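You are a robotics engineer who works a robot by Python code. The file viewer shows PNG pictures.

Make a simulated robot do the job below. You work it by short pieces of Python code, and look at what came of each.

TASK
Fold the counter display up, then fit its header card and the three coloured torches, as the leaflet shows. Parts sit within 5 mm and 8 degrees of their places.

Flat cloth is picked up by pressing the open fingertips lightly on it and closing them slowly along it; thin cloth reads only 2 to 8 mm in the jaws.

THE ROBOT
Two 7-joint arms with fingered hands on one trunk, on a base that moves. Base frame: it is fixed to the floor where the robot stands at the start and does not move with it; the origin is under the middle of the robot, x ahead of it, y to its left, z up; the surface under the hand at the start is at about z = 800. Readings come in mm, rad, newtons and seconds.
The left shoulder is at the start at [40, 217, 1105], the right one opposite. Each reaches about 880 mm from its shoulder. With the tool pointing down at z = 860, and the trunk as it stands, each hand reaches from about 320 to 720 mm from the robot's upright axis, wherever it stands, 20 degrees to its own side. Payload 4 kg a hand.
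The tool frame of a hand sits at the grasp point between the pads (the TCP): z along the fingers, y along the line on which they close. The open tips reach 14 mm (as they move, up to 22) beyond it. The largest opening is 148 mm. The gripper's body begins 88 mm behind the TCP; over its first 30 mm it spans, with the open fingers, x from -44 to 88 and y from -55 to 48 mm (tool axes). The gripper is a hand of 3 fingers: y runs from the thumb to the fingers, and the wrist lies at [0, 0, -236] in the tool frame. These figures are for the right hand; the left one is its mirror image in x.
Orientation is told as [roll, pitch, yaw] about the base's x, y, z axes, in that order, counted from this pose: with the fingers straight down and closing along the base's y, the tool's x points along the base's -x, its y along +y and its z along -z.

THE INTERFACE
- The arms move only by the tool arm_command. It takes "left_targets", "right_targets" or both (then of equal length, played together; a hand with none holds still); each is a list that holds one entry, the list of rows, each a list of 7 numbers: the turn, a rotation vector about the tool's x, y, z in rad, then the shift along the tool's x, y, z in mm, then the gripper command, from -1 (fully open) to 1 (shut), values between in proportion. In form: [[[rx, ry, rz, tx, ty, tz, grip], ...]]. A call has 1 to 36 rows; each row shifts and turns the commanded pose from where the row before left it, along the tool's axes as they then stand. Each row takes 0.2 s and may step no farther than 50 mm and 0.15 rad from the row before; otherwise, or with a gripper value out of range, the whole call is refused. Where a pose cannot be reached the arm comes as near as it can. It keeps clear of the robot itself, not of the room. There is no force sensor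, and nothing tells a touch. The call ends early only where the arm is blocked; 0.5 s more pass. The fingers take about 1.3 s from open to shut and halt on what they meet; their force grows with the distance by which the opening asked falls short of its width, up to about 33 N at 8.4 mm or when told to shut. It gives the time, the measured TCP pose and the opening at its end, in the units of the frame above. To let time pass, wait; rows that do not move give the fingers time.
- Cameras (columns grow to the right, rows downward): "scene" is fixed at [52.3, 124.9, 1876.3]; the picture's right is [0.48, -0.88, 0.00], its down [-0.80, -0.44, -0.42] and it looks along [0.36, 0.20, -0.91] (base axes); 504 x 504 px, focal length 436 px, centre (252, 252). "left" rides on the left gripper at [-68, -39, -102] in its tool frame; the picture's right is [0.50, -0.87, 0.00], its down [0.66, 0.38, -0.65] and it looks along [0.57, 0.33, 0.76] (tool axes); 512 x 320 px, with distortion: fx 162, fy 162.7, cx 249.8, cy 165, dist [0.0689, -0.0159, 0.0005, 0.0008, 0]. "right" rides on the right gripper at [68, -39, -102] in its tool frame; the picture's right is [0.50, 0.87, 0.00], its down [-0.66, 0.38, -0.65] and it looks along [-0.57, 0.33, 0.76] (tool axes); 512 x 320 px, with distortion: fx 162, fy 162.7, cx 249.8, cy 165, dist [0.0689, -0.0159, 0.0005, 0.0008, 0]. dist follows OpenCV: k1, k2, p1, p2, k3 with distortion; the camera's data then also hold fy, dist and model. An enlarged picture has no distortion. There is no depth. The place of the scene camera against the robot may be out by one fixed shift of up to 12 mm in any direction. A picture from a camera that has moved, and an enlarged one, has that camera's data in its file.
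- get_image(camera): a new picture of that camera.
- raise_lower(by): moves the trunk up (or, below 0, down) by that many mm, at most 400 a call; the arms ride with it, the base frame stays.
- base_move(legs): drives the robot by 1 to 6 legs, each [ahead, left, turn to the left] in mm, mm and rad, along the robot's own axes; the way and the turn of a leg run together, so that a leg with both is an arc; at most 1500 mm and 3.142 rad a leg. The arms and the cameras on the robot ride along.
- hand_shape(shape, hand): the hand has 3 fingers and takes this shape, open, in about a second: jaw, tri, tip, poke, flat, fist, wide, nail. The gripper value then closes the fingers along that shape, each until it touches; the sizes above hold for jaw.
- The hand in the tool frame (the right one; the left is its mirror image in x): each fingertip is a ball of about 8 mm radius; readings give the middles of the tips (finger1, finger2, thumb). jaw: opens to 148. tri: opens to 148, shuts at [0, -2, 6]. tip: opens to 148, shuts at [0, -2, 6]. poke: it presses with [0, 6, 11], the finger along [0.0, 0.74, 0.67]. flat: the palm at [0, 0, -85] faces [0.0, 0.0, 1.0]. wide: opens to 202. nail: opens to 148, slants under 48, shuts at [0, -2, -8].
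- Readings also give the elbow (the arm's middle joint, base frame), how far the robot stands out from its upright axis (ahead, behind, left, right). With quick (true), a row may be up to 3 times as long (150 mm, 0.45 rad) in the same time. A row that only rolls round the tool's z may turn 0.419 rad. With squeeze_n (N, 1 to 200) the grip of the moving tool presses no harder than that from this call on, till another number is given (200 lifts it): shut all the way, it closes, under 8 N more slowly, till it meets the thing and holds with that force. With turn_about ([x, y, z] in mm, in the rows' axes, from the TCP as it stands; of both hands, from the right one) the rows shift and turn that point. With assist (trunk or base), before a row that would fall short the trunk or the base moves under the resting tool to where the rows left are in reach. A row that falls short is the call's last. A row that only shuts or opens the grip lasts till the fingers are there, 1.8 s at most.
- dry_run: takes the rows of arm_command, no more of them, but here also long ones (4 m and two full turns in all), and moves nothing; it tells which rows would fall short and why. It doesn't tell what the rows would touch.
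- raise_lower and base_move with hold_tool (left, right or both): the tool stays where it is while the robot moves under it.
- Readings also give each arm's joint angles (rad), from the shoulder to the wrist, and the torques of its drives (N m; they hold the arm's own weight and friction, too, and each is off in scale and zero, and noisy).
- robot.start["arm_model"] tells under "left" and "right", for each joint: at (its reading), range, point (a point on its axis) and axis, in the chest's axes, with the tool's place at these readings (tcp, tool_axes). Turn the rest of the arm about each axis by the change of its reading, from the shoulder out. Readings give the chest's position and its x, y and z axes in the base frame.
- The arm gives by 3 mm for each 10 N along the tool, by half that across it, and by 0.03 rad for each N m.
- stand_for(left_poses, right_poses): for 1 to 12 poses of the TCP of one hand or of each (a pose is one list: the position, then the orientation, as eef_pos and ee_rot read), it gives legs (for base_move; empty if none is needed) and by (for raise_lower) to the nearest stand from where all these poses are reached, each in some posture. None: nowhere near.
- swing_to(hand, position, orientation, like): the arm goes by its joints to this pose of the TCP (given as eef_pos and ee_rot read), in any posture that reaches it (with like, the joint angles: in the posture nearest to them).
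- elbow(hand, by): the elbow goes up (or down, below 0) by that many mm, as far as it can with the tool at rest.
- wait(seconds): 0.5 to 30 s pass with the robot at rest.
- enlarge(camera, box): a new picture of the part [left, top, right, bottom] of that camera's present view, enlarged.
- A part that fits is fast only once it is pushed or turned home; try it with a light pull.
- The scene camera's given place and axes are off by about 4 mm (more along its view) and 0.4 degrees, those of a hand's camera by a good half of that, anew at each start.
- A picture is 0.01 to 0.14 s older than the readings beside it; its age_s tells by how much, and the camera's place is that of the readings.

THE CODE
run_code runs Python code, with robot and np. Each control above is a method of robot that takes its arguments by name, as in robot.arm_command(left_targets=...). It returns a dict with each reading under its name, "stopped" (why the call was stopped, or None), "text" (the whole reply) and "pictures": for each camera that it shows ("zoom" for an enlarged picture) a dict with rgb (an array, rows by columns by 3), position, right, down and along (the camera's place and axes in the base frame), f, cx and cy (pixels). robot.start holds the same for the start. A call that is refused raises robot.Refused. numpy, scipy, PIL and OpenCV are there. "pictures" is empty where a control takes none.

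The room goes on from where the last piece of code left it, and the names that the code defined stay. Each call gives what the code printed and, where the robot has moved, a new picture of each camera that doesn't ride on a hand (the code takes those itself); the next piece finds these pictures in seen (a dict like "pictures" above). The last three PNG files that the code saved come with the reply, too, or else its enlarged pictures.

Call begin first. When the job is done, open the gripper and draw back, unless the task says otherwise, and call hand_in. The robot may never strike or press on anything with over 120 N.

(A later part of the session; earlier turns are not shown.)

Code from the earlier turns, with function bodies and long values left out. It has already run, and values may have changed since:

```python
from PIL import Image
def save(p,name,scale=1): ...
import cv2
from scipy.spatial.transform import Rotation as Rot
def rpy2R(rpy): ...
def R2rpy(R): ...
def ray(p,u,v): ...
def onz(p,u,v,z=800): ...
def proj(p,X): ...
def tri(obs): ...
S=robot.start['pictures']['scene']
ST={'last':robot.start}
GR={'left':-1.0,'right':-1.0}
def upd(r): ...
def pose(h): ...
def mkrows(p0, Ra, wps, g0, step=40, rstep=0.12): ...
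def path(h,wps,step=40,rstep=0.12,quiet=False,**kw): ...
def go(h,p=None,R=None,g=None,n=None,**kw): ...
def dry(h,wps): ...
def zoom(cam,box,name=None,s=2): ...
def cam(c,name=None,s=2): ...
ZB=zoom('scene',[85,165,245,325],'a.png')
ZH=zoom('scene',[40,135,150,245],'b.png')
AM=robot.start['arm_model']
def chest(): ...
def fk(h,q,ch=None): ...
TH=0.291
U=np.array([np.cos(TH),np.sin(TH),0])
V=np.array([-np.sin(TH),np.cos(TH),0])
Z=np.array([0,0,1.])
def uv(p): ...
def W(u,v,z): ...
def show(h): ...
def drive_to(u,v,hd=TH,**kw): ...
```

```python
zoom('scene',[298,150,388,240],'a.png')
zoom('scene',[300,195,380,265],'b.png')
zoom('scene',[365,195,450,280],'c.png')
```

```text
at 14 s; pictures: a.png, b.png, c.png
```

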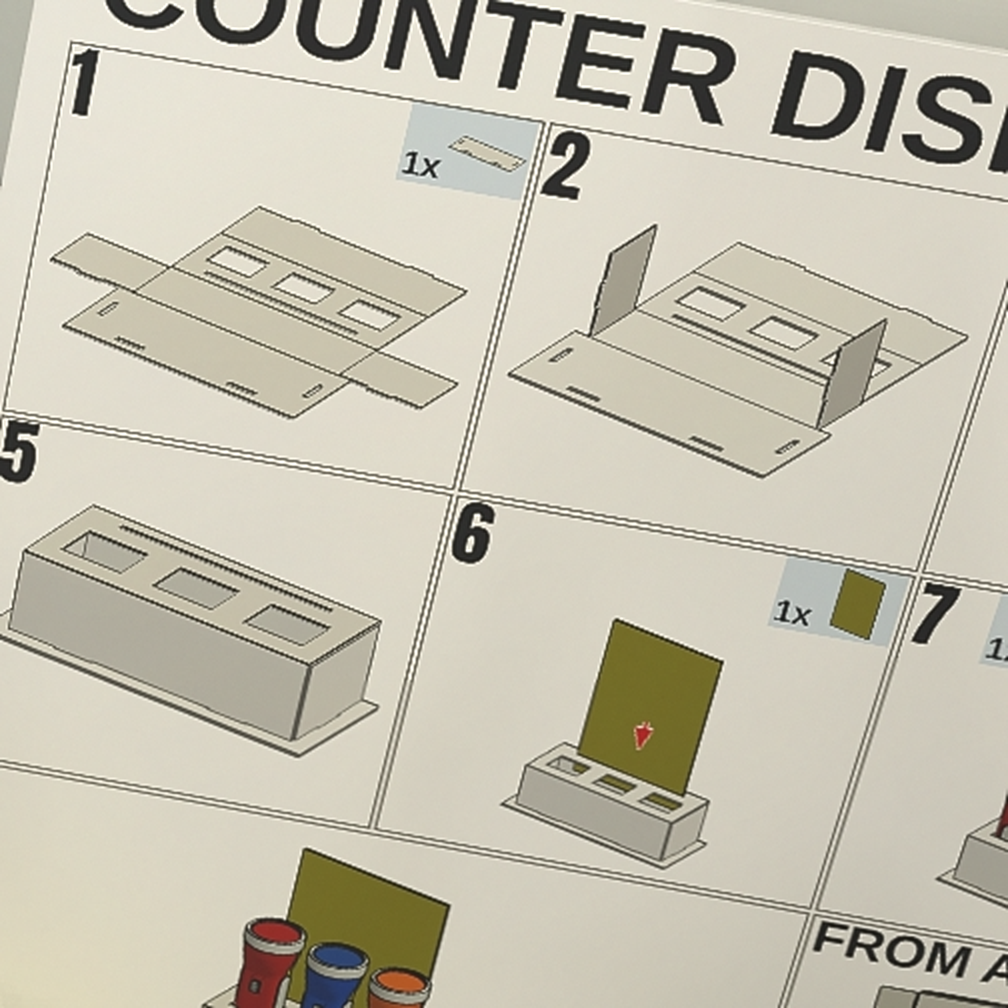

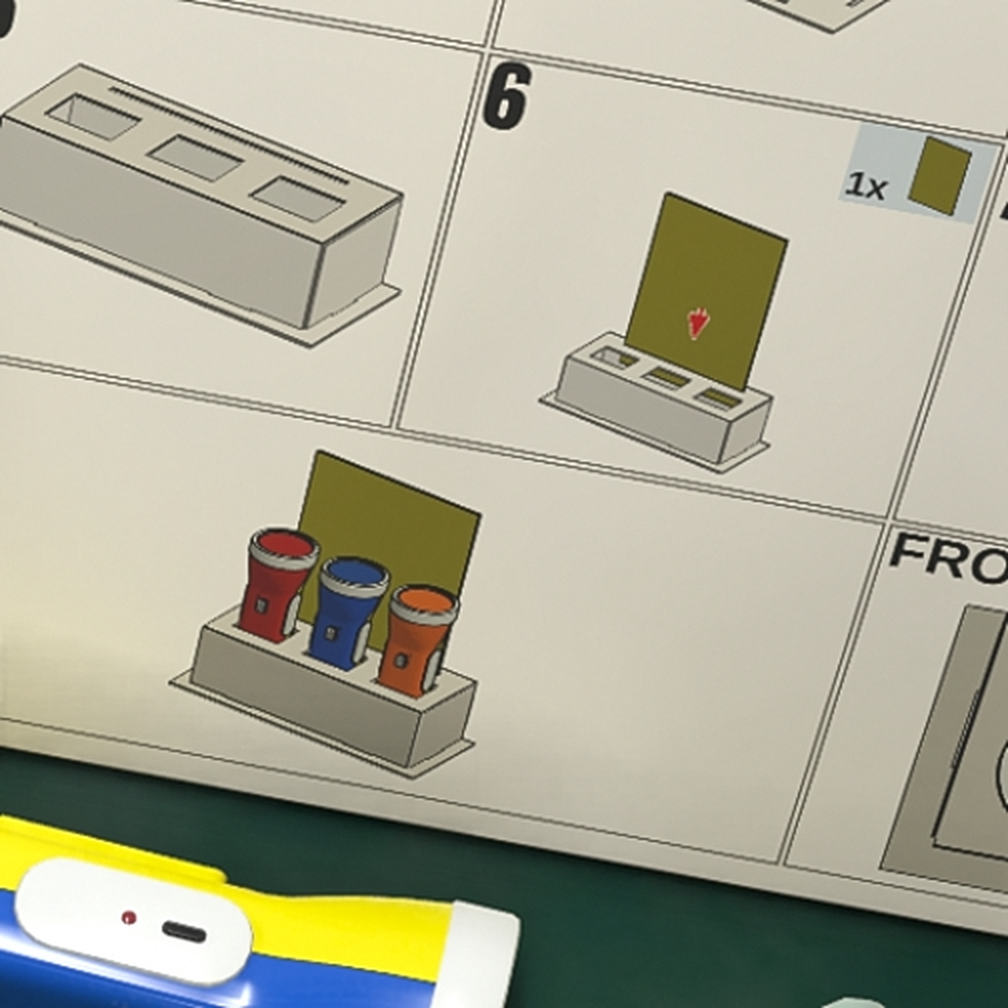

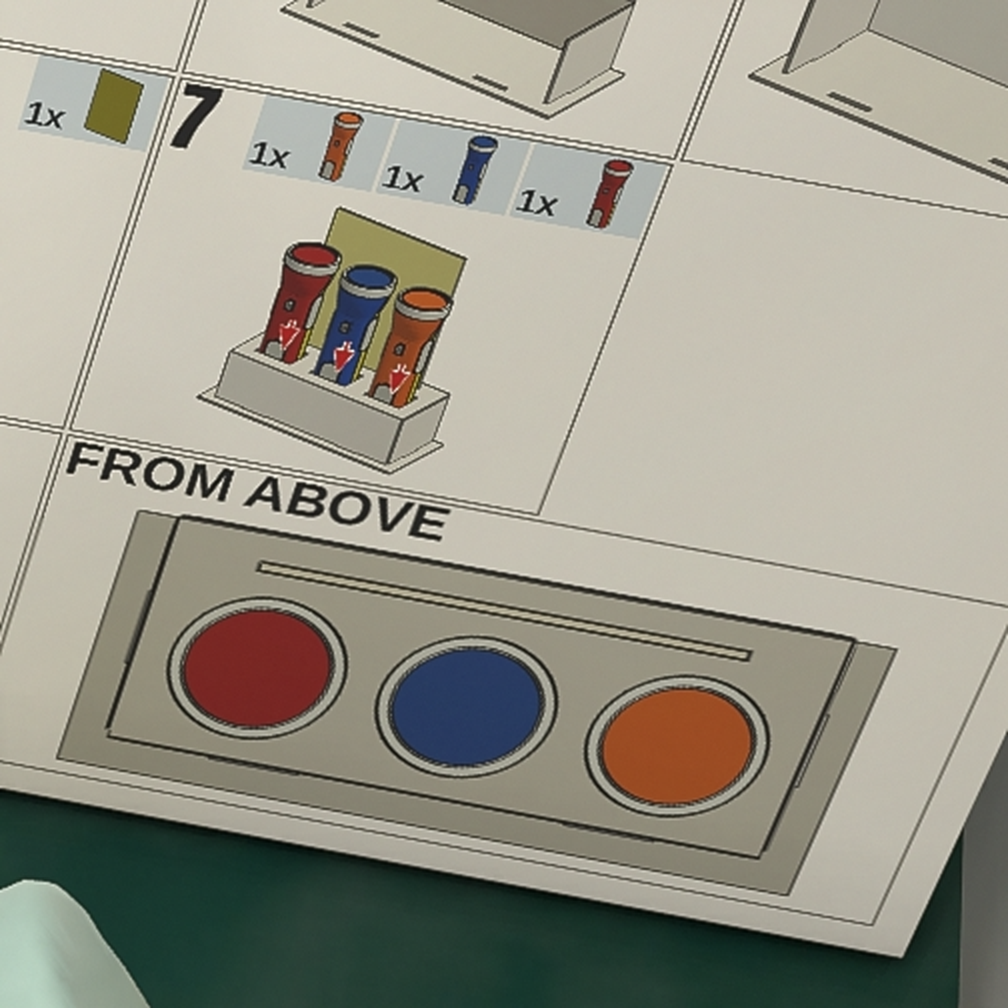

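```python
def px(p,u,v,s=2): return (p,(u+0.5)/s-0.5,(v+0.5)/s-0.5)
BP=dict(fFL=(86,758),fFR=(648,928),fBR=(734,698),fBL=(189,541),bR0=(707,688),bL0=(220,546),bR1=(761,549),bL1=(284,413),wR1=(953,603),wR0=(905,743),wL1=(100,363),tL=(425,119),tR=(876,240),
 dL=(370,242),dR=(828,366),h1a=(386,286),h1b=(478,311),h1c=(448,380),h1d=(355,354),h2a=(534,326),h2b=(627,352),h2c=(599,422),h2d=(503,395),h3a=(680,367),h3b=(776,393),h3c=(749,464),h3d=(651,436),sl0=(359,403),sl1=(706,499),
 fs1a=(209,762),fs1b=(275,781),fs2a=(479,843),fs2b=(546,863),ss0=(679,755),ss1=(653,820),tab0=(498,137),tab1=(553,150),tab2=(743,203),tab3=(801,216),wt0=(776,711),wt1=(835,728))
P={k:onz(*px(ZB,*v),803) for k,v in BP.items()}
ex=(P['fFR']-P['fFL'])+(P['tR']-P['tL']);ex/=np.linalg.norm(ex);ey=np.cross(Z,ex)
o=(P['bR0']+P['bL0'])/2
print('origin',o,uv(o),'yaw of depth axis',np.arctan2(ey[1],ey[0]))
for k in P: print(k,np.round([(P[k]-o)@ex,(P[k]-o)@ey],1), np.round(uv(P[k])[:2]))
for k,v in dict(cardBL=(428,678),cardBR=(926,767),plFL=(461,768),plFR=(835,838)).items(): print(k,uv(onz(*px(ZH,*v),805)))
for z in (1000,1020,1040,1060):
    print(z,uv(onz(*px(ZH,75,140),z)),uv(onz(*px(ZH,687,248),z)))
```

```text
origin [333.127 567.31  803.   ] [481.888 447.882 803.   ] yaw of depth axis 0.20602847170071784
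fFL [-124.4 -105.3] [388. 581.]
fFR [ 124.4 -105.1] [367. 333.]
fBR [123.7  -1. ] [470. 325.]
fBL [-125.1   -1.7] [491. 573.]
bR0 [111.3  -0.1] [472. 337.]
bL0 [-111.3    0.1] [491. 559.]
bR1 [111.4  67.1] [539. 331.]
bL1 [-111.1   67.4] [559. 553.]
wR1 [198.1  67.3] [532. 245.]
wR0 [198.6   1. ] [466. 250.]
wL1 [-199.2   66.4] [565. 641.]
tL [-110.8  227.7] [718. 539.]
tR [109.4 227.6] [699. 320.]
dL [-109.2  159.2] [650. 543.]
dR [109.8 160. ] [632. 325.]
h1a [-93.4 140.1] [629. 529.]
h1b [-49.  140.3] [626. 485.]
h1c [-48.5 103.9] [590. 487.]
h1d [-92.9 103.9] [593. 532.]
h2a [-22.2 140.5] [624. 458.]
h2b [ 22.2 140.4] [620. 414.]
h2c [ 22.8 104. ] [584. 416.]
h2d [-22.4 104.1] [587. 461.]
h3a [ 47.3 140.2] [618. 389.]
h3b [ 92.3 140.4] [614. 344.]
h3c [ 92.7 104. ] [578. 347.]
h3d [ 47.1 104.3] [582. 392.]
sl0 [-81.6  81.7] [570. 522.]
sl1 [80.6 82.6] [557. 361.]
fs1a [-74.8 -91.9] [397. 530.]
fs1b [-45.2 -91.5] [395. 501.]
fs2a [ 45.6 -91.7] [387. 410.]
fs2b [ 74.9 -91.6] [384. 381.]
ss0 [110.5 -31.6] [441. 340.]
ss1 [110.2 -61.4] [411. 343.]
tab0 [-74.9 228.5] [716. 503.]
tab1 [-48.  229.4] [715. 476.]
tab2 [ 45.2 228.3] [706. 383.]
tab3 [ 72.8 229.5] [704. 356.]
wt0 [142.5  -1.3] [468. 306.]
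wt1 [168.6  -1.2] [466. 280.]
cardBL [596.959 694.293 805.   ]
cardBR [599.642 534.1   805.   ]
plFL [569.201 672.841 805.   ]
plFR [570.386 553.314 805.   ]
1000 [ 641.69   741.404 1000.   ] [ 643.079  567.849 1000.   ]
1020 [ 629.006  726.871 1020.   ] [ 630.364  557.277 1020.   ]
1040 [ 616.322  712.338 1040.   ] [ 617.648  546.705 1040.   ]
1060 [ 603.638  697.805 1060.   ] [ 604.932  536.134 1060.   ]
at 14 s; pictures: none, as the robot has not moved
```

```python
import time
from scipy.optimize import least_squares
LO=np.array(AM['left']['range'])[:,0];HI=np.array(AM['left']['range'])[:,1]
def ik(h,p,R,q0,ch=None,w=0.5,elb=None,we=0.02):
    q0=np.clip(np.array(q0,float),LO+0.02,HI-0.02)
    def f(q):
        pp,RR,pts=fk(h,q,ch)
        e=[pp-p,200*Rot.from_matrix(R.T@RR).as_rotvec(),w*(q-q0)]
        if elb is not None: e.append(we*(pts[3]-elb))
        return np.concatenate(e)
    s=least_squares(f,q0,bounds=(LO+0.01,HI-0.01),max_nfev=60)
    return s.x,np.linalg.norm(s.fun[:6])
def iks(h,p,R,ch=None,n=12,elb=None):
    rng=np.random.default_rng(0);out=[]
    for i in range(n):
        q,e=ik(h,p,R,LO+(HI-LO)*rng.uniform(.1,.9,7),ch,0.05,elb)
        if e<2 and not any(np.abs(q-o).max()<0.2 for o in out): out.append(q)
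    for q in out: print(np.round(q,2),'elb',np.round(uv(fk(h,q,ch)[2][3])),'margin',np.round(np.minimum(q-LO,HI-q).min(),2))
    return out
CH=(W(-50,370,1290),Rot.from_euler('z',TH).as_matrix())
t=time.time()
for yaw in (0,):
    print('right',yaw);iks('right',W(450,250,850),rpy2R([0,0,TH+yaw]),CH,elb=W(100,-50,900))
    print('left',yaw);iks('left',W(450,490,850),rpy2R([0,0,TH+yaw]),CH,elb=W(100,790,900))
print(time.time()-t)
```

```text
right 0
[ 0.66  0.21 -0.67  1.49  2.77  2.44  1.3 ] elb [ 227.   94. 1020.] margin 0.09
[ 0.9   0.39 -1.15  1.49 -2.85  2.    1.86] elb [ 268.   38. 1085.] margin 0.01
[ 0.66  0.21 -0.67  1.49  1.51 -2.44  0.04] elb [ 227.   94. 1020.] margin 0.42
left 0
[ 0.66  0.22 -0.67  1.5   2.78  2.43 -1.83] elb [ 227.  645. 1021.] margin 0.08
[ 1.56  0.3  -2.3   1.49  1.9  -0.98  2.99] elb [ 342.  670. 1269.] margin 0.01
[ 0.9   0.4  -1.14  1.5  -2.85  2.   -1.29] elb [ 266.  701. 1085.] margin 0.01
2.268758773803711
at 14 s; pictures: none, as the robot has not moved
```

```python
drive_to(-50,370,TH)
r=upd(robot.raise_lower(by=120)); print(r['stopped'],r['chest position'],r['trunk travel left (down, up)'])
show('left');show('right')
cam('left','l.png');cam('right','r.png')
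```

```text
base [-48.528 366.011   0.   ] 0.293 None [416.0, 276.0, 517.0, 554.0]
None [-150.0, 336.8, 1219.8] [-395.0, 111.0]
left pos [68.2, 657.3, 1318.8] uvz [ 253.9  610.1 1318.8] rot [-0.001, 0.003, 0.296] open 147.6 q [-0.157, 2.436, 0.819, 1.909, -1.269, 2.039, -1.415] elb uvz [  54.  800. 1506.] t 18.5
right pos [233.7, 206.5, 1169.7] uvz [ 283.1  130.8 1169.7] rot [0.002, 0.0, 0.287] open 148.0 q [2.567, 0.869, -2.133, 2.236, -1.47, 1.723, 2.192] elb uvz [ 142. -114. 1428.] t 18.5
at 18 s; pictures: scene, l.png, r.png
```

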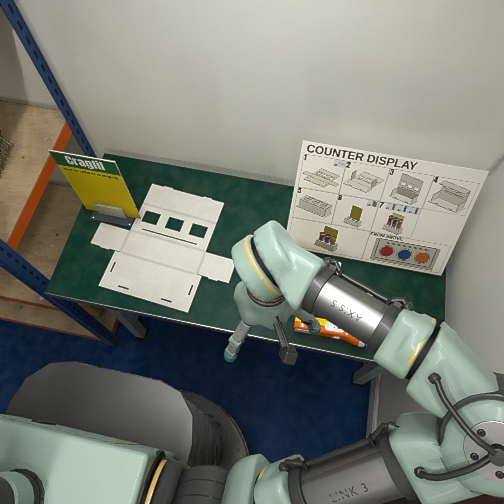

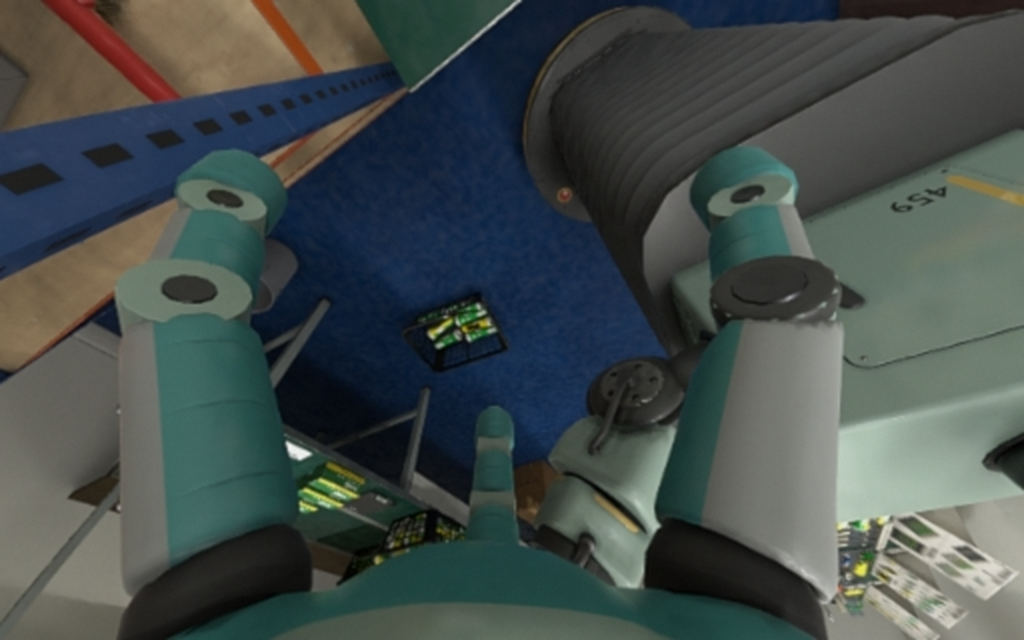

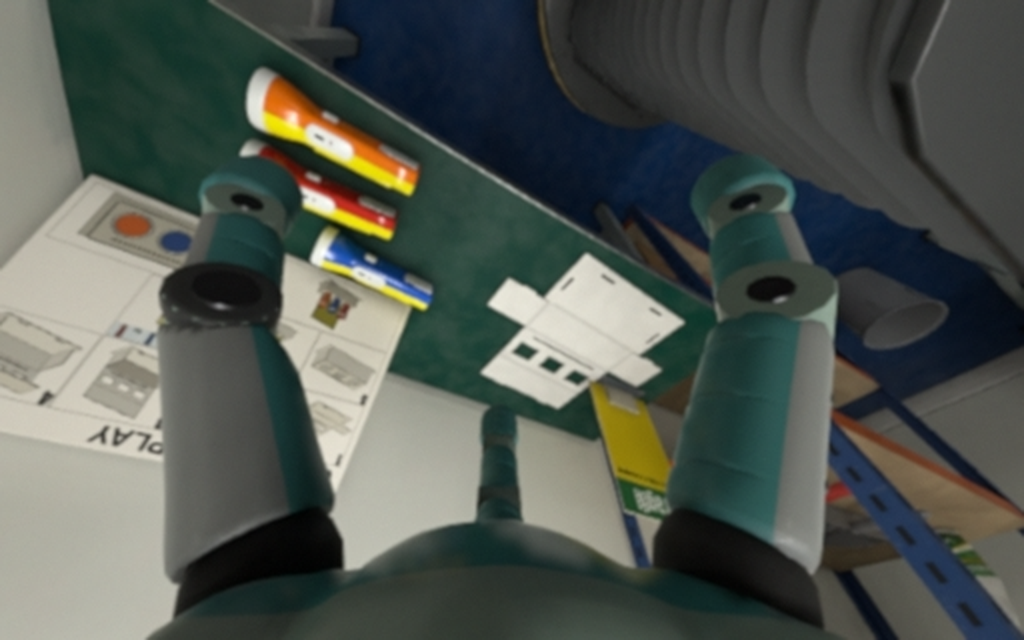

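```python
def RT(z,y):
    # tool axes from directions given in (u,v,z) table axes
    z=W(*z);z/=np.linalg.norm(z);y=W(*y);y=y-z*(y@z);y/=np.linalg.norm(y);return np.stack([np.cross(y,z),y,z],1)
def simswing(h,q1,n=8):
    q0=np.array(ST['last'][h+'_joint angles'])
    for s in np.linspace(0,1,n):
        p,R,pts=fk(h,q0+(q1-q0)*s); print(np.round(uv(p)),'wrist',np.round(uv(pts[5])),'elb',np.round(uv(pts[3])))
print('right');qr=iks('right',W(380,180,1020),RT((0.25,0.2,-1),(0,1,0)),elb=W(100,-100,1150),n=16)
print('left');ql=iks('left',W(380,550,1020),RT((0.25,-0.2,-1),(0,-1,0)),elb=W(100,830,1150),n=16)
```

```text
right
[ 1.26  0.88 -1.08  2.27 -2.42  2.02  2.19] elb [ 238. -116. 1157.] margin 0.24
[-1.14  2.26  1.11  2.27 -2.    1.26  2.59] elb [ 226. -118. 1312.] margin 0.01
[ 1.26  0.88 -1.08  2.27  2.06 -2.02  0.39] elb [ 237. -116. 1157.] margin 0.24
left
[ 1.26  0.88 -1.07  2.27 -2.42  2.01  2.18] elb [ 234.  845. 1157.] margin 0.25
[-1.14  2.26  1.1   2.27 -1.99  1.24  2.58] elb [ 223.  846. 1314.] margin 0.01
[ 1.26  0.88 -1.07  2.27  2.06 -2.02  0.38] elb [ 234.  844. 1157.] margin 0.25
at 18 s; pictures: none, as the robot has not moved
```

```python
pr,Rr=W(300,170,1050),RT((0.25,0.2,-1),(0,1,0))
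pl,Rl=W(280,560,1080),RT((0.25,-0.2,-1),(0,-1,0))
qr1,e=ik('right',pr,Rr,[1.26,0.88,-1.08,2.27,-2.42,2.02,2.19]);print(qr1,e)
simswing('right',qr1)
ql1,e=ik('left',pl,Rl,[1.26,0.88,-1.08,2.27,-2.42,2.02,2.19]);print(ql1,e)
simswing('left',ql1)
```

```text
[ 1.168  0.875 -0.781  2.503 -2.441  2.356  2.167] 7.392123169758022
[ 280.  128. 1170.] wrist [ 280.  128. 1405.] elb [ 143. -115. 1425.]
[ 284.  138. 1148.] wrist [ 282.  146. 1384.] elb [ 178. -114. 1396.]
[ 288.  148. 1128.] wrist [ 281.  157. 1363.] elb [ 207. -113. 1360.]
[ 292.  158. 1110.] wrist [ 278.  161. 1345.] elb [ 229. -113. 1320.]
[ 297.  167. 1094.] wrist [ 273.  160. 1328.] elb [ 242. -113. 1276.]
[ 300.  173. 1079.] wrist [ 268.  152. 1312.] elb [ 247. -114. 1231.]
[ 303.  174. 1065.] wrist [ 263.  140. 1295.] elb [ 243. -116. 1185.]
[ 305.  170. 1051.] wrist [ 255.  124. 1277.] elb [ 230. -119. 1141.]
[ 1.737  1.028 -1.364  2.503 -1.976  1.804  2.477] 13.699694318937144
[ 251.  608. 1321.] wrist [ 251.  608. 1557.] elb [  54.  800. 1507.]
[ 237.  696. 1300.] wrist [ 213.  711. 1534.] elb [ -13.  858. 1460.]
[ 225.  748. 1250.] wrist [ 188.  785. 1480.] elb [ -48.  904. 1389.]
[ 231.  754. 1189.] wrist [ 188.  816. 1413.] elb [ -44.  933. 1312.]
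[ 250.  721. 1138.] wrist [ 211.  801. 1356.] elb [  -4.  945. 1249.]
[ 272.  664. 1106.] wrist [ 238.  750. 1323.] elb [  62.  939. 1216.]
[ 285.  604. 1090.] wrist [ 252.  679. 1312.] elb [ 135.  916. 1221.]
[ 288.  561. 1083.] wrist [ 244.  607. 1310.] elb [ 198.  878. 1263.]
at 18 s; pictures: none, as the robot has not moved
```

```python
drive_to(-150,370,TH)
def swing(h,p,R,like):
    r=upd(robot.swing_to(hand=h,position=[float(x) for x in p],orientation=[float(x) for x in R2rpy(R)],like=[float(x) for x in like])); 
    if r['stopped']: print('STOPPED',r['stopped'])
    show(h); return r
pr,Rr=W(290,170,1020),RT((0.25,0.2,-1),(0,1,0))
pl,Rl=W(270,560,1020),RT((0.25,-0.2,-1),(0,-1,0))
qr1,e=ik('right',pr,Rr,[1.26,0.88,-1.08,2.27,-2.42,2.02,2.19]);print(qr1,e)
simswing('right',qr1,5)
ql1,e=ik('left',pl,Rl,[1.26,0.88,-1.08,2.27,-2.42,2.02,2.19]);print(ql1,e)
simswing('left',ql1,6)
swing('right',pr,Rr,qr1)
swing('left',pl,Rl,ql1)
cam('left','l.png');cam('right','r.png')
```

```text
base [-157.827  369.831    0.   ] 0.297 None [419.0, 276.0, 515.0, 554.0]
[ 1.263  0.904 -1.073  2.221 -2.404  1.992  2.129] 0.00018926920100394403
[ 178.  133. 1170.] wrist [ 178.  132. 1406.] elb [  41. -111. 1426.]
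[ 212.  151. 1132.] wrist [ 200.  148. 1368.] elb [  94. -111. 1371.]
[ 242.  169. 1095.] wrist [ 217.  152. 1329.] elb [ 128. -112. 1304.]
[ 269.  178. 1058.] wrist [ 228.  144. 1288.] elb [ 139. -114. 1231.]
[ 290.  170. 1020.] wrist [ 234.  125. 1244.] elb [ 127. -118. 1158.]
[ 1.253  0.9   -1.066  2.293 -2.412  2.008  2.186] 7.589504845302241e-05
[ 149.  612. 1321.] wrist [ 149.  611. 1556.] elb [ -48.  804. 1507.]
[ 148.  740. 1275.] wrist [ 120.  755. 1509.] elb [-113.  887. 1429.]
[ 153.  794. 1182.] wrist [ 118.  833. 1412.] elb [-124.  937. 1319.]
[ 188.  764. 1088.] wrist [ 155.  821. 1314.] elb [ -74.  949. 1218.]
[ 236.  673. 1032.] wrist [ 201.  732. 1258.] elb [  20.  920. 1158.]
[ 270.  560. 1020.] wrist [ 214.  605. 1244.] elb [ 125.  855. 1158.]
right pos [229.1, 245.4, 1019.4] uvz [ 289.9  169.4 1019.4] rot [0.189, -0.242, 0.288] open 148.0 q [1.246, 0.909, -1.061, 2.227, -2.414, 1.998, 2.124] elb uvz [ 123. -119. 1158.] t 23.8
left pos [98.4, 613.9, 1020.0] uvz [ 270.4  559.9 1020. ] rot [0.189, 0.243, -2.854] open 147.6 q [1.262, 0.892, -1.063, 2.299, -2.412, 2.025, 2.189] elb uvz [ 124.  856. 1158.] t 29.3
at 29 s; pictures: scene, l.png, r.png
```

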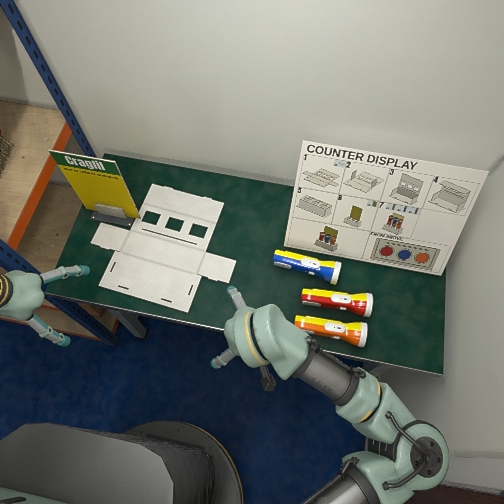

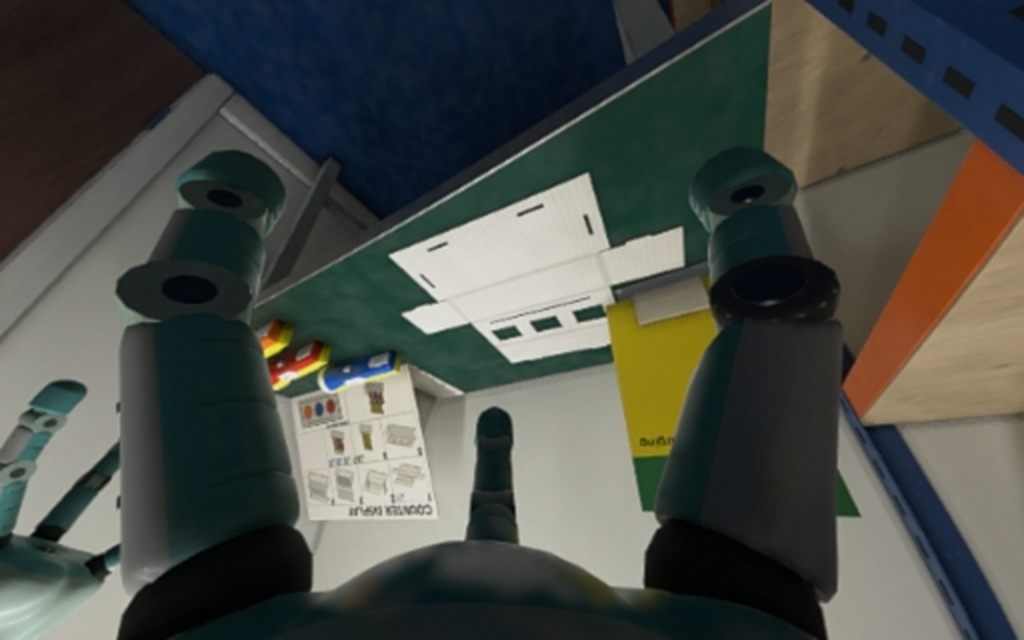

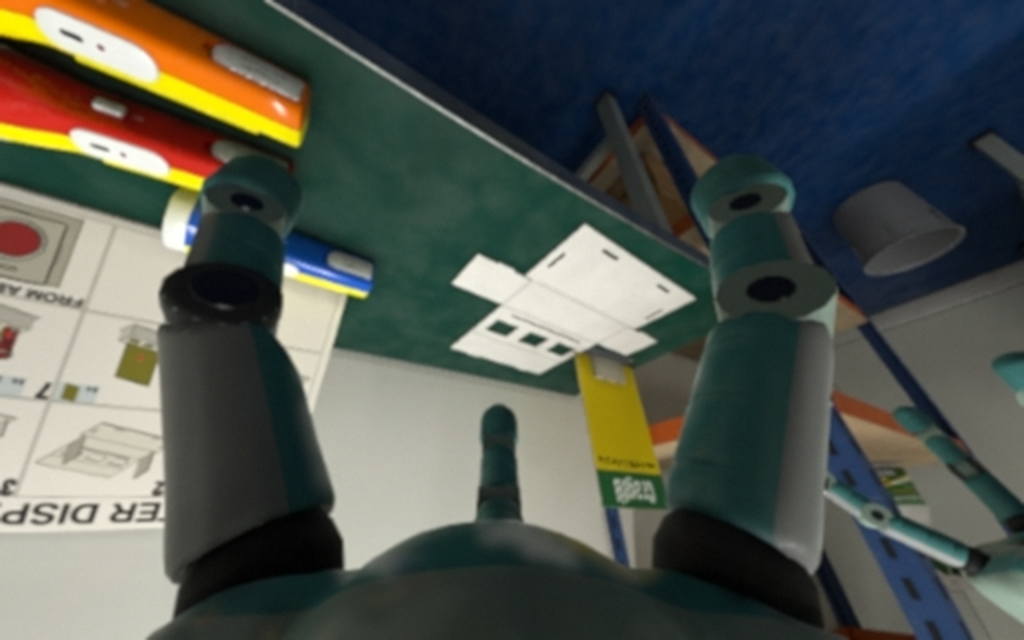

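```python
def campose(h):
    p,R=pose(h); s=1 if h=='right' else -1
    return p+R@np.array([68*s,-39,-102]), R@np.array([-0.5674*s,0.3261,0.7561])
def look(c,X,half,name=None,s=2,up=True,ret=False):
    # enlarge around the 3D point X; half = half size in mm
    p=robot.get_image(camera=c)['pictures'][c] if c!='scene' else S
    u,v=proj(p,X)[0]; d=np.linalg.norm(np.array(X)-p['position'])
    cs=(np.array(X)-p['position'])@p['along']/d
    hp=half*p['f']/d/cs**1.5
    Wd,Hd=(504,504) if c=='scene' else (512,320)
    hx=hp*Wd/Hd; hy=hp
    hx=min(hx,Wd/2);hy=min(hy,Hd/2)
    u=np.clip(u,hx,Wd-hx);v=np.clip(v,hy,Hd-hy)
    z=zoom(c,[round(u-hx),round(v-hy),round(u+hx),round(v+hy)])
    if name:
        if up: z2=upright(z,X,half); Image.fromarray(z2['rgb']).save(name); return (z,z2) if ret else z2
        save(z,name,s)
    return z
def upright(p,X,half,Wd=1100,Hd=800,upv=None):
    o=np.array(p['position']);a=np.array(X,float)-o;d=np.linalg.norm(a);a/=d
    upv=Z if upv is None else upv
    if abs(a@upv)>0.97: upv=U
    r=np.cross(a,upv);r/=np.linalg.norm(r);dn=np.cross(a,r)
    f=Hd/2/half*d
    q=dict(position=o,right=r,down=dn,along=a,f=f,cx=(Wd-1)/2,cy=(Hd-1)/2)
    uu,vv=np.meshgrid(np.arange(Wd),np.arange(Hd))
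    D=((uu-q['cx'])/f)[...,None]*r+((vv-q['cy'])/f)[...,None]*dn+a
    m=proj(p,o+D.reshape(-1,3)*100).reshape(Hd,Wd,2).astype(np.float32)
    q['rgb']=cv2.remap(np.asarray(p['rgb']).astype(np.uint8),m[...,0],m[...,1],cv2.INTER_CUBIC)
    return q
go('right',W(420,330,950),RT((0.25,0,-1),(0,1,0)))
go('left',W(270,520,950),RT((0.8,-0.2,-1),(0,-1,0)))
def shape(h,s):
    r=upd(robot.hand_shape(shape=s,hand=h)); GR[h]=-1; print(h,s,r[h+'_fingertips'],r[h+'_opening']); return r
shape('right','nail')
go('right',g=0.5,n=6)
print(ST['last']['right_fingertips'])
cam('left','l.png')
z=look('left',pose('right')[0]+np.array([0,0,40]),90,'a.png')
```

```text
right pos [305.8, 437.6, 952.1] uvz [418.5 331.5 952.1] rot [-0.001, -0.244, 0.299] open 148.0 q [1.428, 0.3, -1.466, 1.557, -2.543, 1.876, 2.21] elb uvz [ 240.   76. 1170.] t 31.1
left pos [109.0, 587.6, 968.2] uvz [273.  531.6 968.2] rot [0.167, 0.562, -2.85] open 147.6 q [1.492, 0.873, -1.684, 2.531, -2.836, 1.684, 2.742] elb uvz [ 138.  848. 1187.] t 33.2
right nail [[70.7, 41.0, 6.2], [-70.4, 41.2, 5.9], [-0.1, -81.2, 5.9]] 148.0
right pos [306.1, 437.6, 952.0] uvz [418.8 331.4 952. ] rot [0.003, -0.246, 0.298] open 37.6 q [1.44, 0.3, -1.463, 1.559, -2.536, 1.885, 2.204] elb uvz [ 239.   77. 1172.] t 39.0
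[[22.8, 13.4, -7.4], [-22.7, 13.0, -7.7], [-1.0, -26.5, -8.5]]
at 39 s; pictures: scene, l.png, a.png
```

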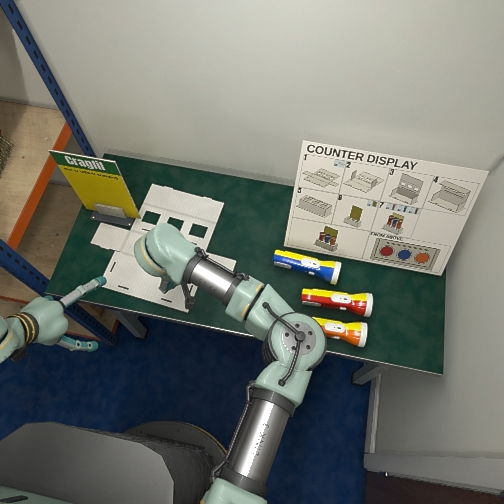

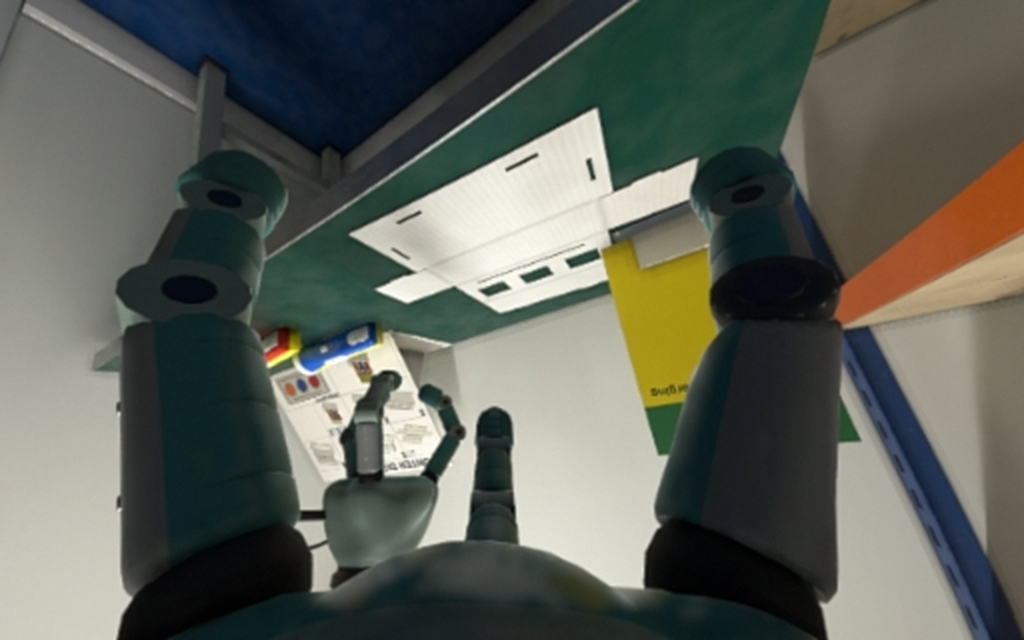

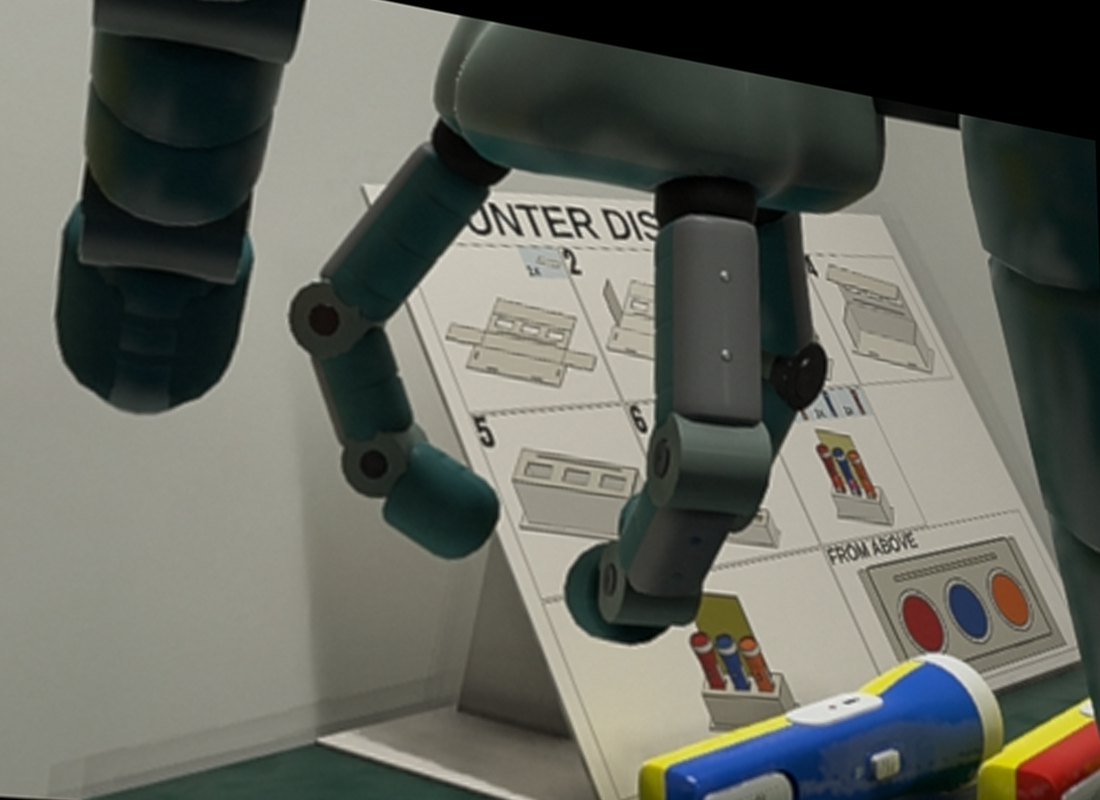

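```python
def path(h,wps,step=40,rstep=0.12,quiet=False,**kw):
    p,R=pose(h)
    rows,g=mkrows(p,R,wps,GR[h],step,rstep)
    for i in range(0,len(rows),36):
        r=upd(robot.arm_command(**{h+'_targets':[rows[i:i+36]]},**kw))
        GR[h]=rows[i:i+36][-1][6]
        ex=[l for l in r['text'].split('\n') if not l.startswith(('time','left_','right_','trunk','robot x','stands','chest','left joints','right joints'))]
        if ex: print('  NOTE',ex)
        if r['stopped'] or any('short' in l for l in ex): print('STOPPED',r['stopped']);break
    if not quiet: show(h)
    return r
go('left',W(290,520,960),RT((0.7,-0.2,-1),(0,-1,0)))
shape('right','jaw')
go('right',W(400,370,950),RT((0,0,-1),(0.5,0.8,0)))
ims=[]
def snap():
    z=look('left',pose('right')[0]+np.array([0,0,35]),75,'t.png'); ims.append(cv2.resize(z['rgb'],(550,400),interpolation=cv2.INTER_AREA)); print(ST['last']['right_fingertips'],ST['last']['right_opening'])
go('right',g=0.5,quiet=True);snap()
go('right',g=1,quiet=True);snap()
shape('right','poke');snap()
shape('right','flat');snap()
shape('right','fist');snap()
shape('right','tip');go('right',g=1,quiet=True);snap()
Image.fromarray(np.vstack([np.hstack(ims[:2]),np.hstack(ims[2:4]),np.hstack(ims[4:6])])).save('a.png')
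```

```text
left pos [125.7, 581.2, 961.6] uvz [287.2 520.7 961.6] rot [0.163, 0.6, -2.852] open 147.6 q [1.695, 0.777, -2.014, 2.485, -2.892, 1.503, 2.998] elb uvz [ 162.  825. 1239.] t 40.0
right jaw [[69.1, 40.4, 6.4], [-70.0, 40.0, 7.1], [0.2, -81.1, 6.3]] 144.4
right pos [277.7, 470.1, 950.1] uvz [400.9 370.7 950.1] rot [-0.003, -0.002, -0.272] open 147.4 q [1.396, 0.134, -1.379, 1.271, -2.489, 2.065, 2.548] elb uvz [ 245.  137. 1165.] t 42.9
[[23.3, 13.3, 6.1], [-21.5, 13.1, 5.8], [-0.2, -26.9, 6.4]] 36.8
[[3.9, 2.7, 5.6], [-4.9, 3.4, 4.7], [0.3, -4.5, 5.4]] 0.2
right poke [[16.4, 9.3, -31.3], [-14.8, 8.7, -29.7], [0.6, 4.1, 4.7]] 0.2
[[16.4, 9.3, -31.3], [-14.8, 8.7, -29.7], [0.6, 4.1, 4.7]] 0.2
right flat [[14.8, 13.5, 15.4], [-16.5, 8.6, 14.7], [-0.1, 30.5, -8.3]] 0.2
[[14.8, 13.5, 15.4], [-16.5, 8.6, 14.7], [-0.1, 30.5, -8.3]] 0.2
right fist [[-16.9, -10.2, -20.3], [14.9, -20.0, -41.5], [-0.1, 36.2, -40.4]] 0.2
[[-16.9, -10.2, -20.3], [14.9, -20.0, -41.5], [-0.1, 36.2, -40.4]] 0.2
right tip [[58.7, 33.3, 10.5], [-56.4, 27.4, 10.8], [-0.1, -69.0, 9.5]] 147.0
[[6.2, 3.0, 6.6], [-5.3, 3.4, 7.2], [-0.9, -7.8, 6.7]] 0.0
at 58 s; pictures: scene, t.png, a.png
```

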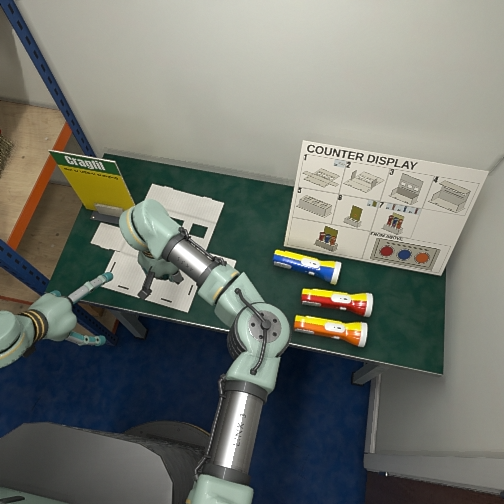

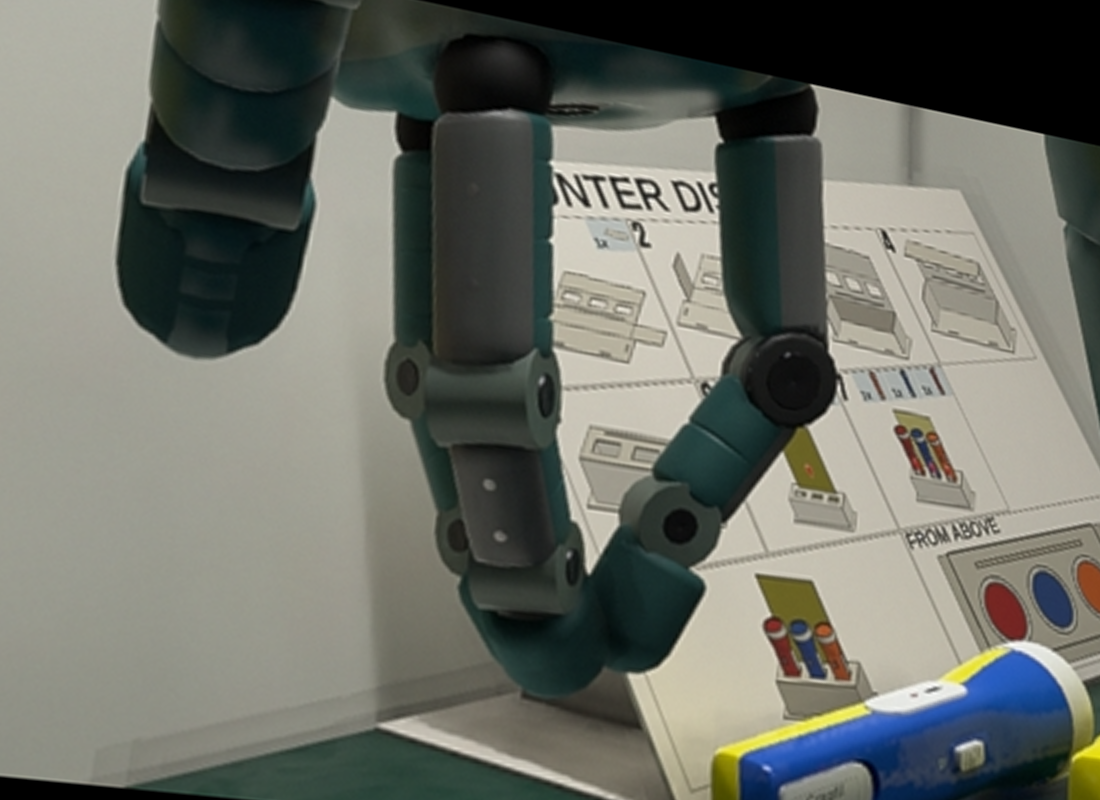

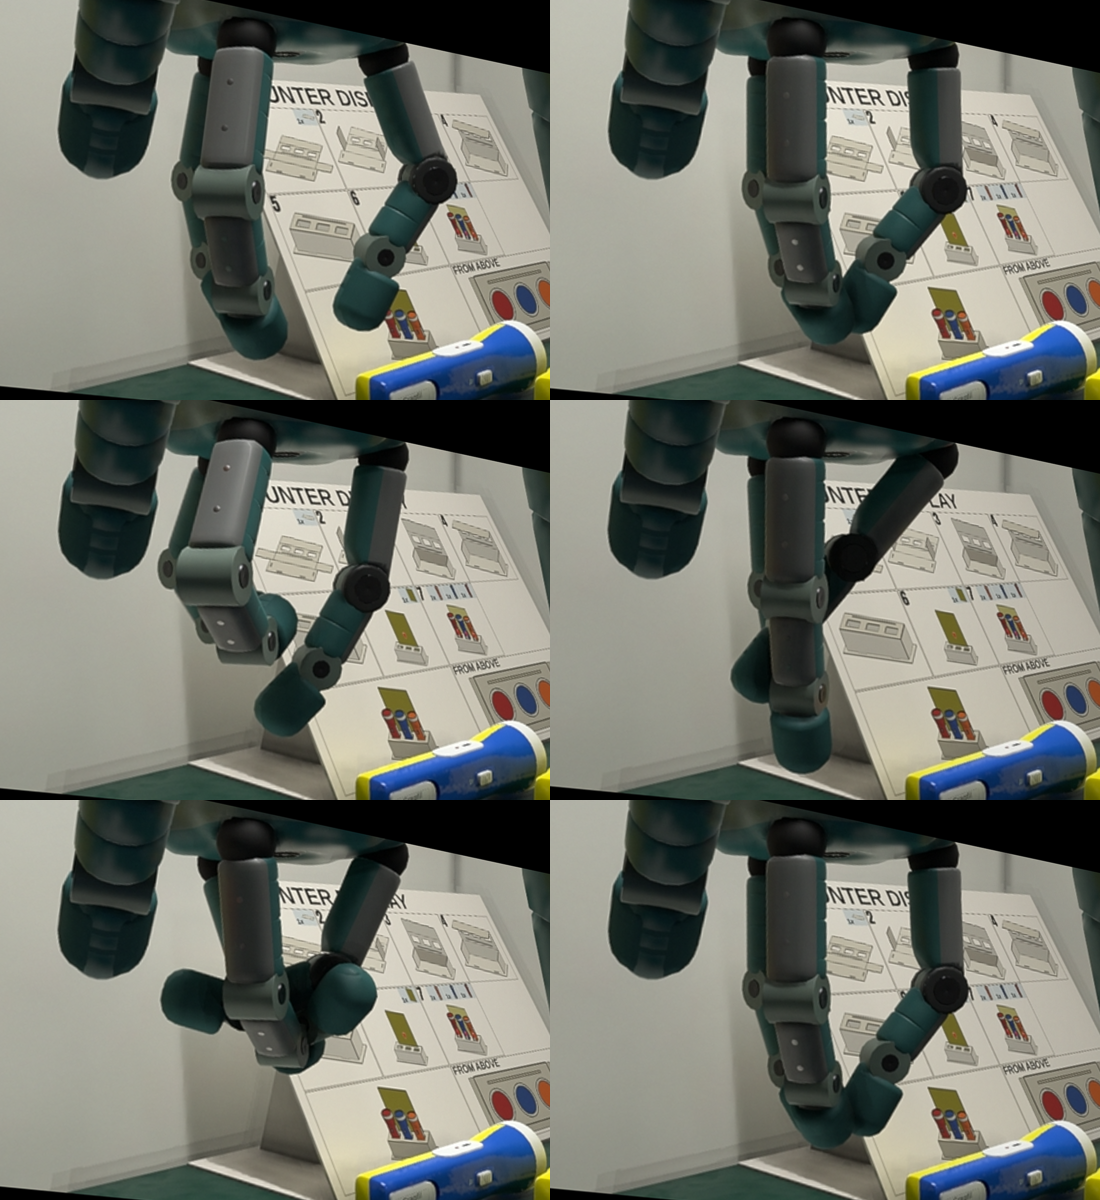

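```python
shape('right','jaw'); go('right',g=-1,quiet=True)
go('right',W(380,230,900),RT((0.3,0.2,-1),(0,1,0)))
BO=W(481.9,447.9,803);BX=ex.copy();BY=ey.copy()
def B(x,y,z=0): return BO+x*BX+y*BY+z*Z
cam('right','r.png')
look('right',B(130,-20),70,'a.png')
look('left',B(-90,-70),50,'b.png')
```

```text
right jaw [[63.0, 37.0, 8.8], [-65.2, 38.3, 8.6], [-0.7, -76.0, 7.8]] 138.0
right pos [298.8, 329.5, 899.0] uvz [380.8 229.9 899. ] rot [0.191, -0.297, 0.29] open 146.8 q [1.168, 0.686, -1.321, 1.866, -2.538, 1.606, 2.21] elb uvz [ 167.  -56. 1112.] t 60.9
at 61 s; pictures: scene, r.png, a.png, b.png
```

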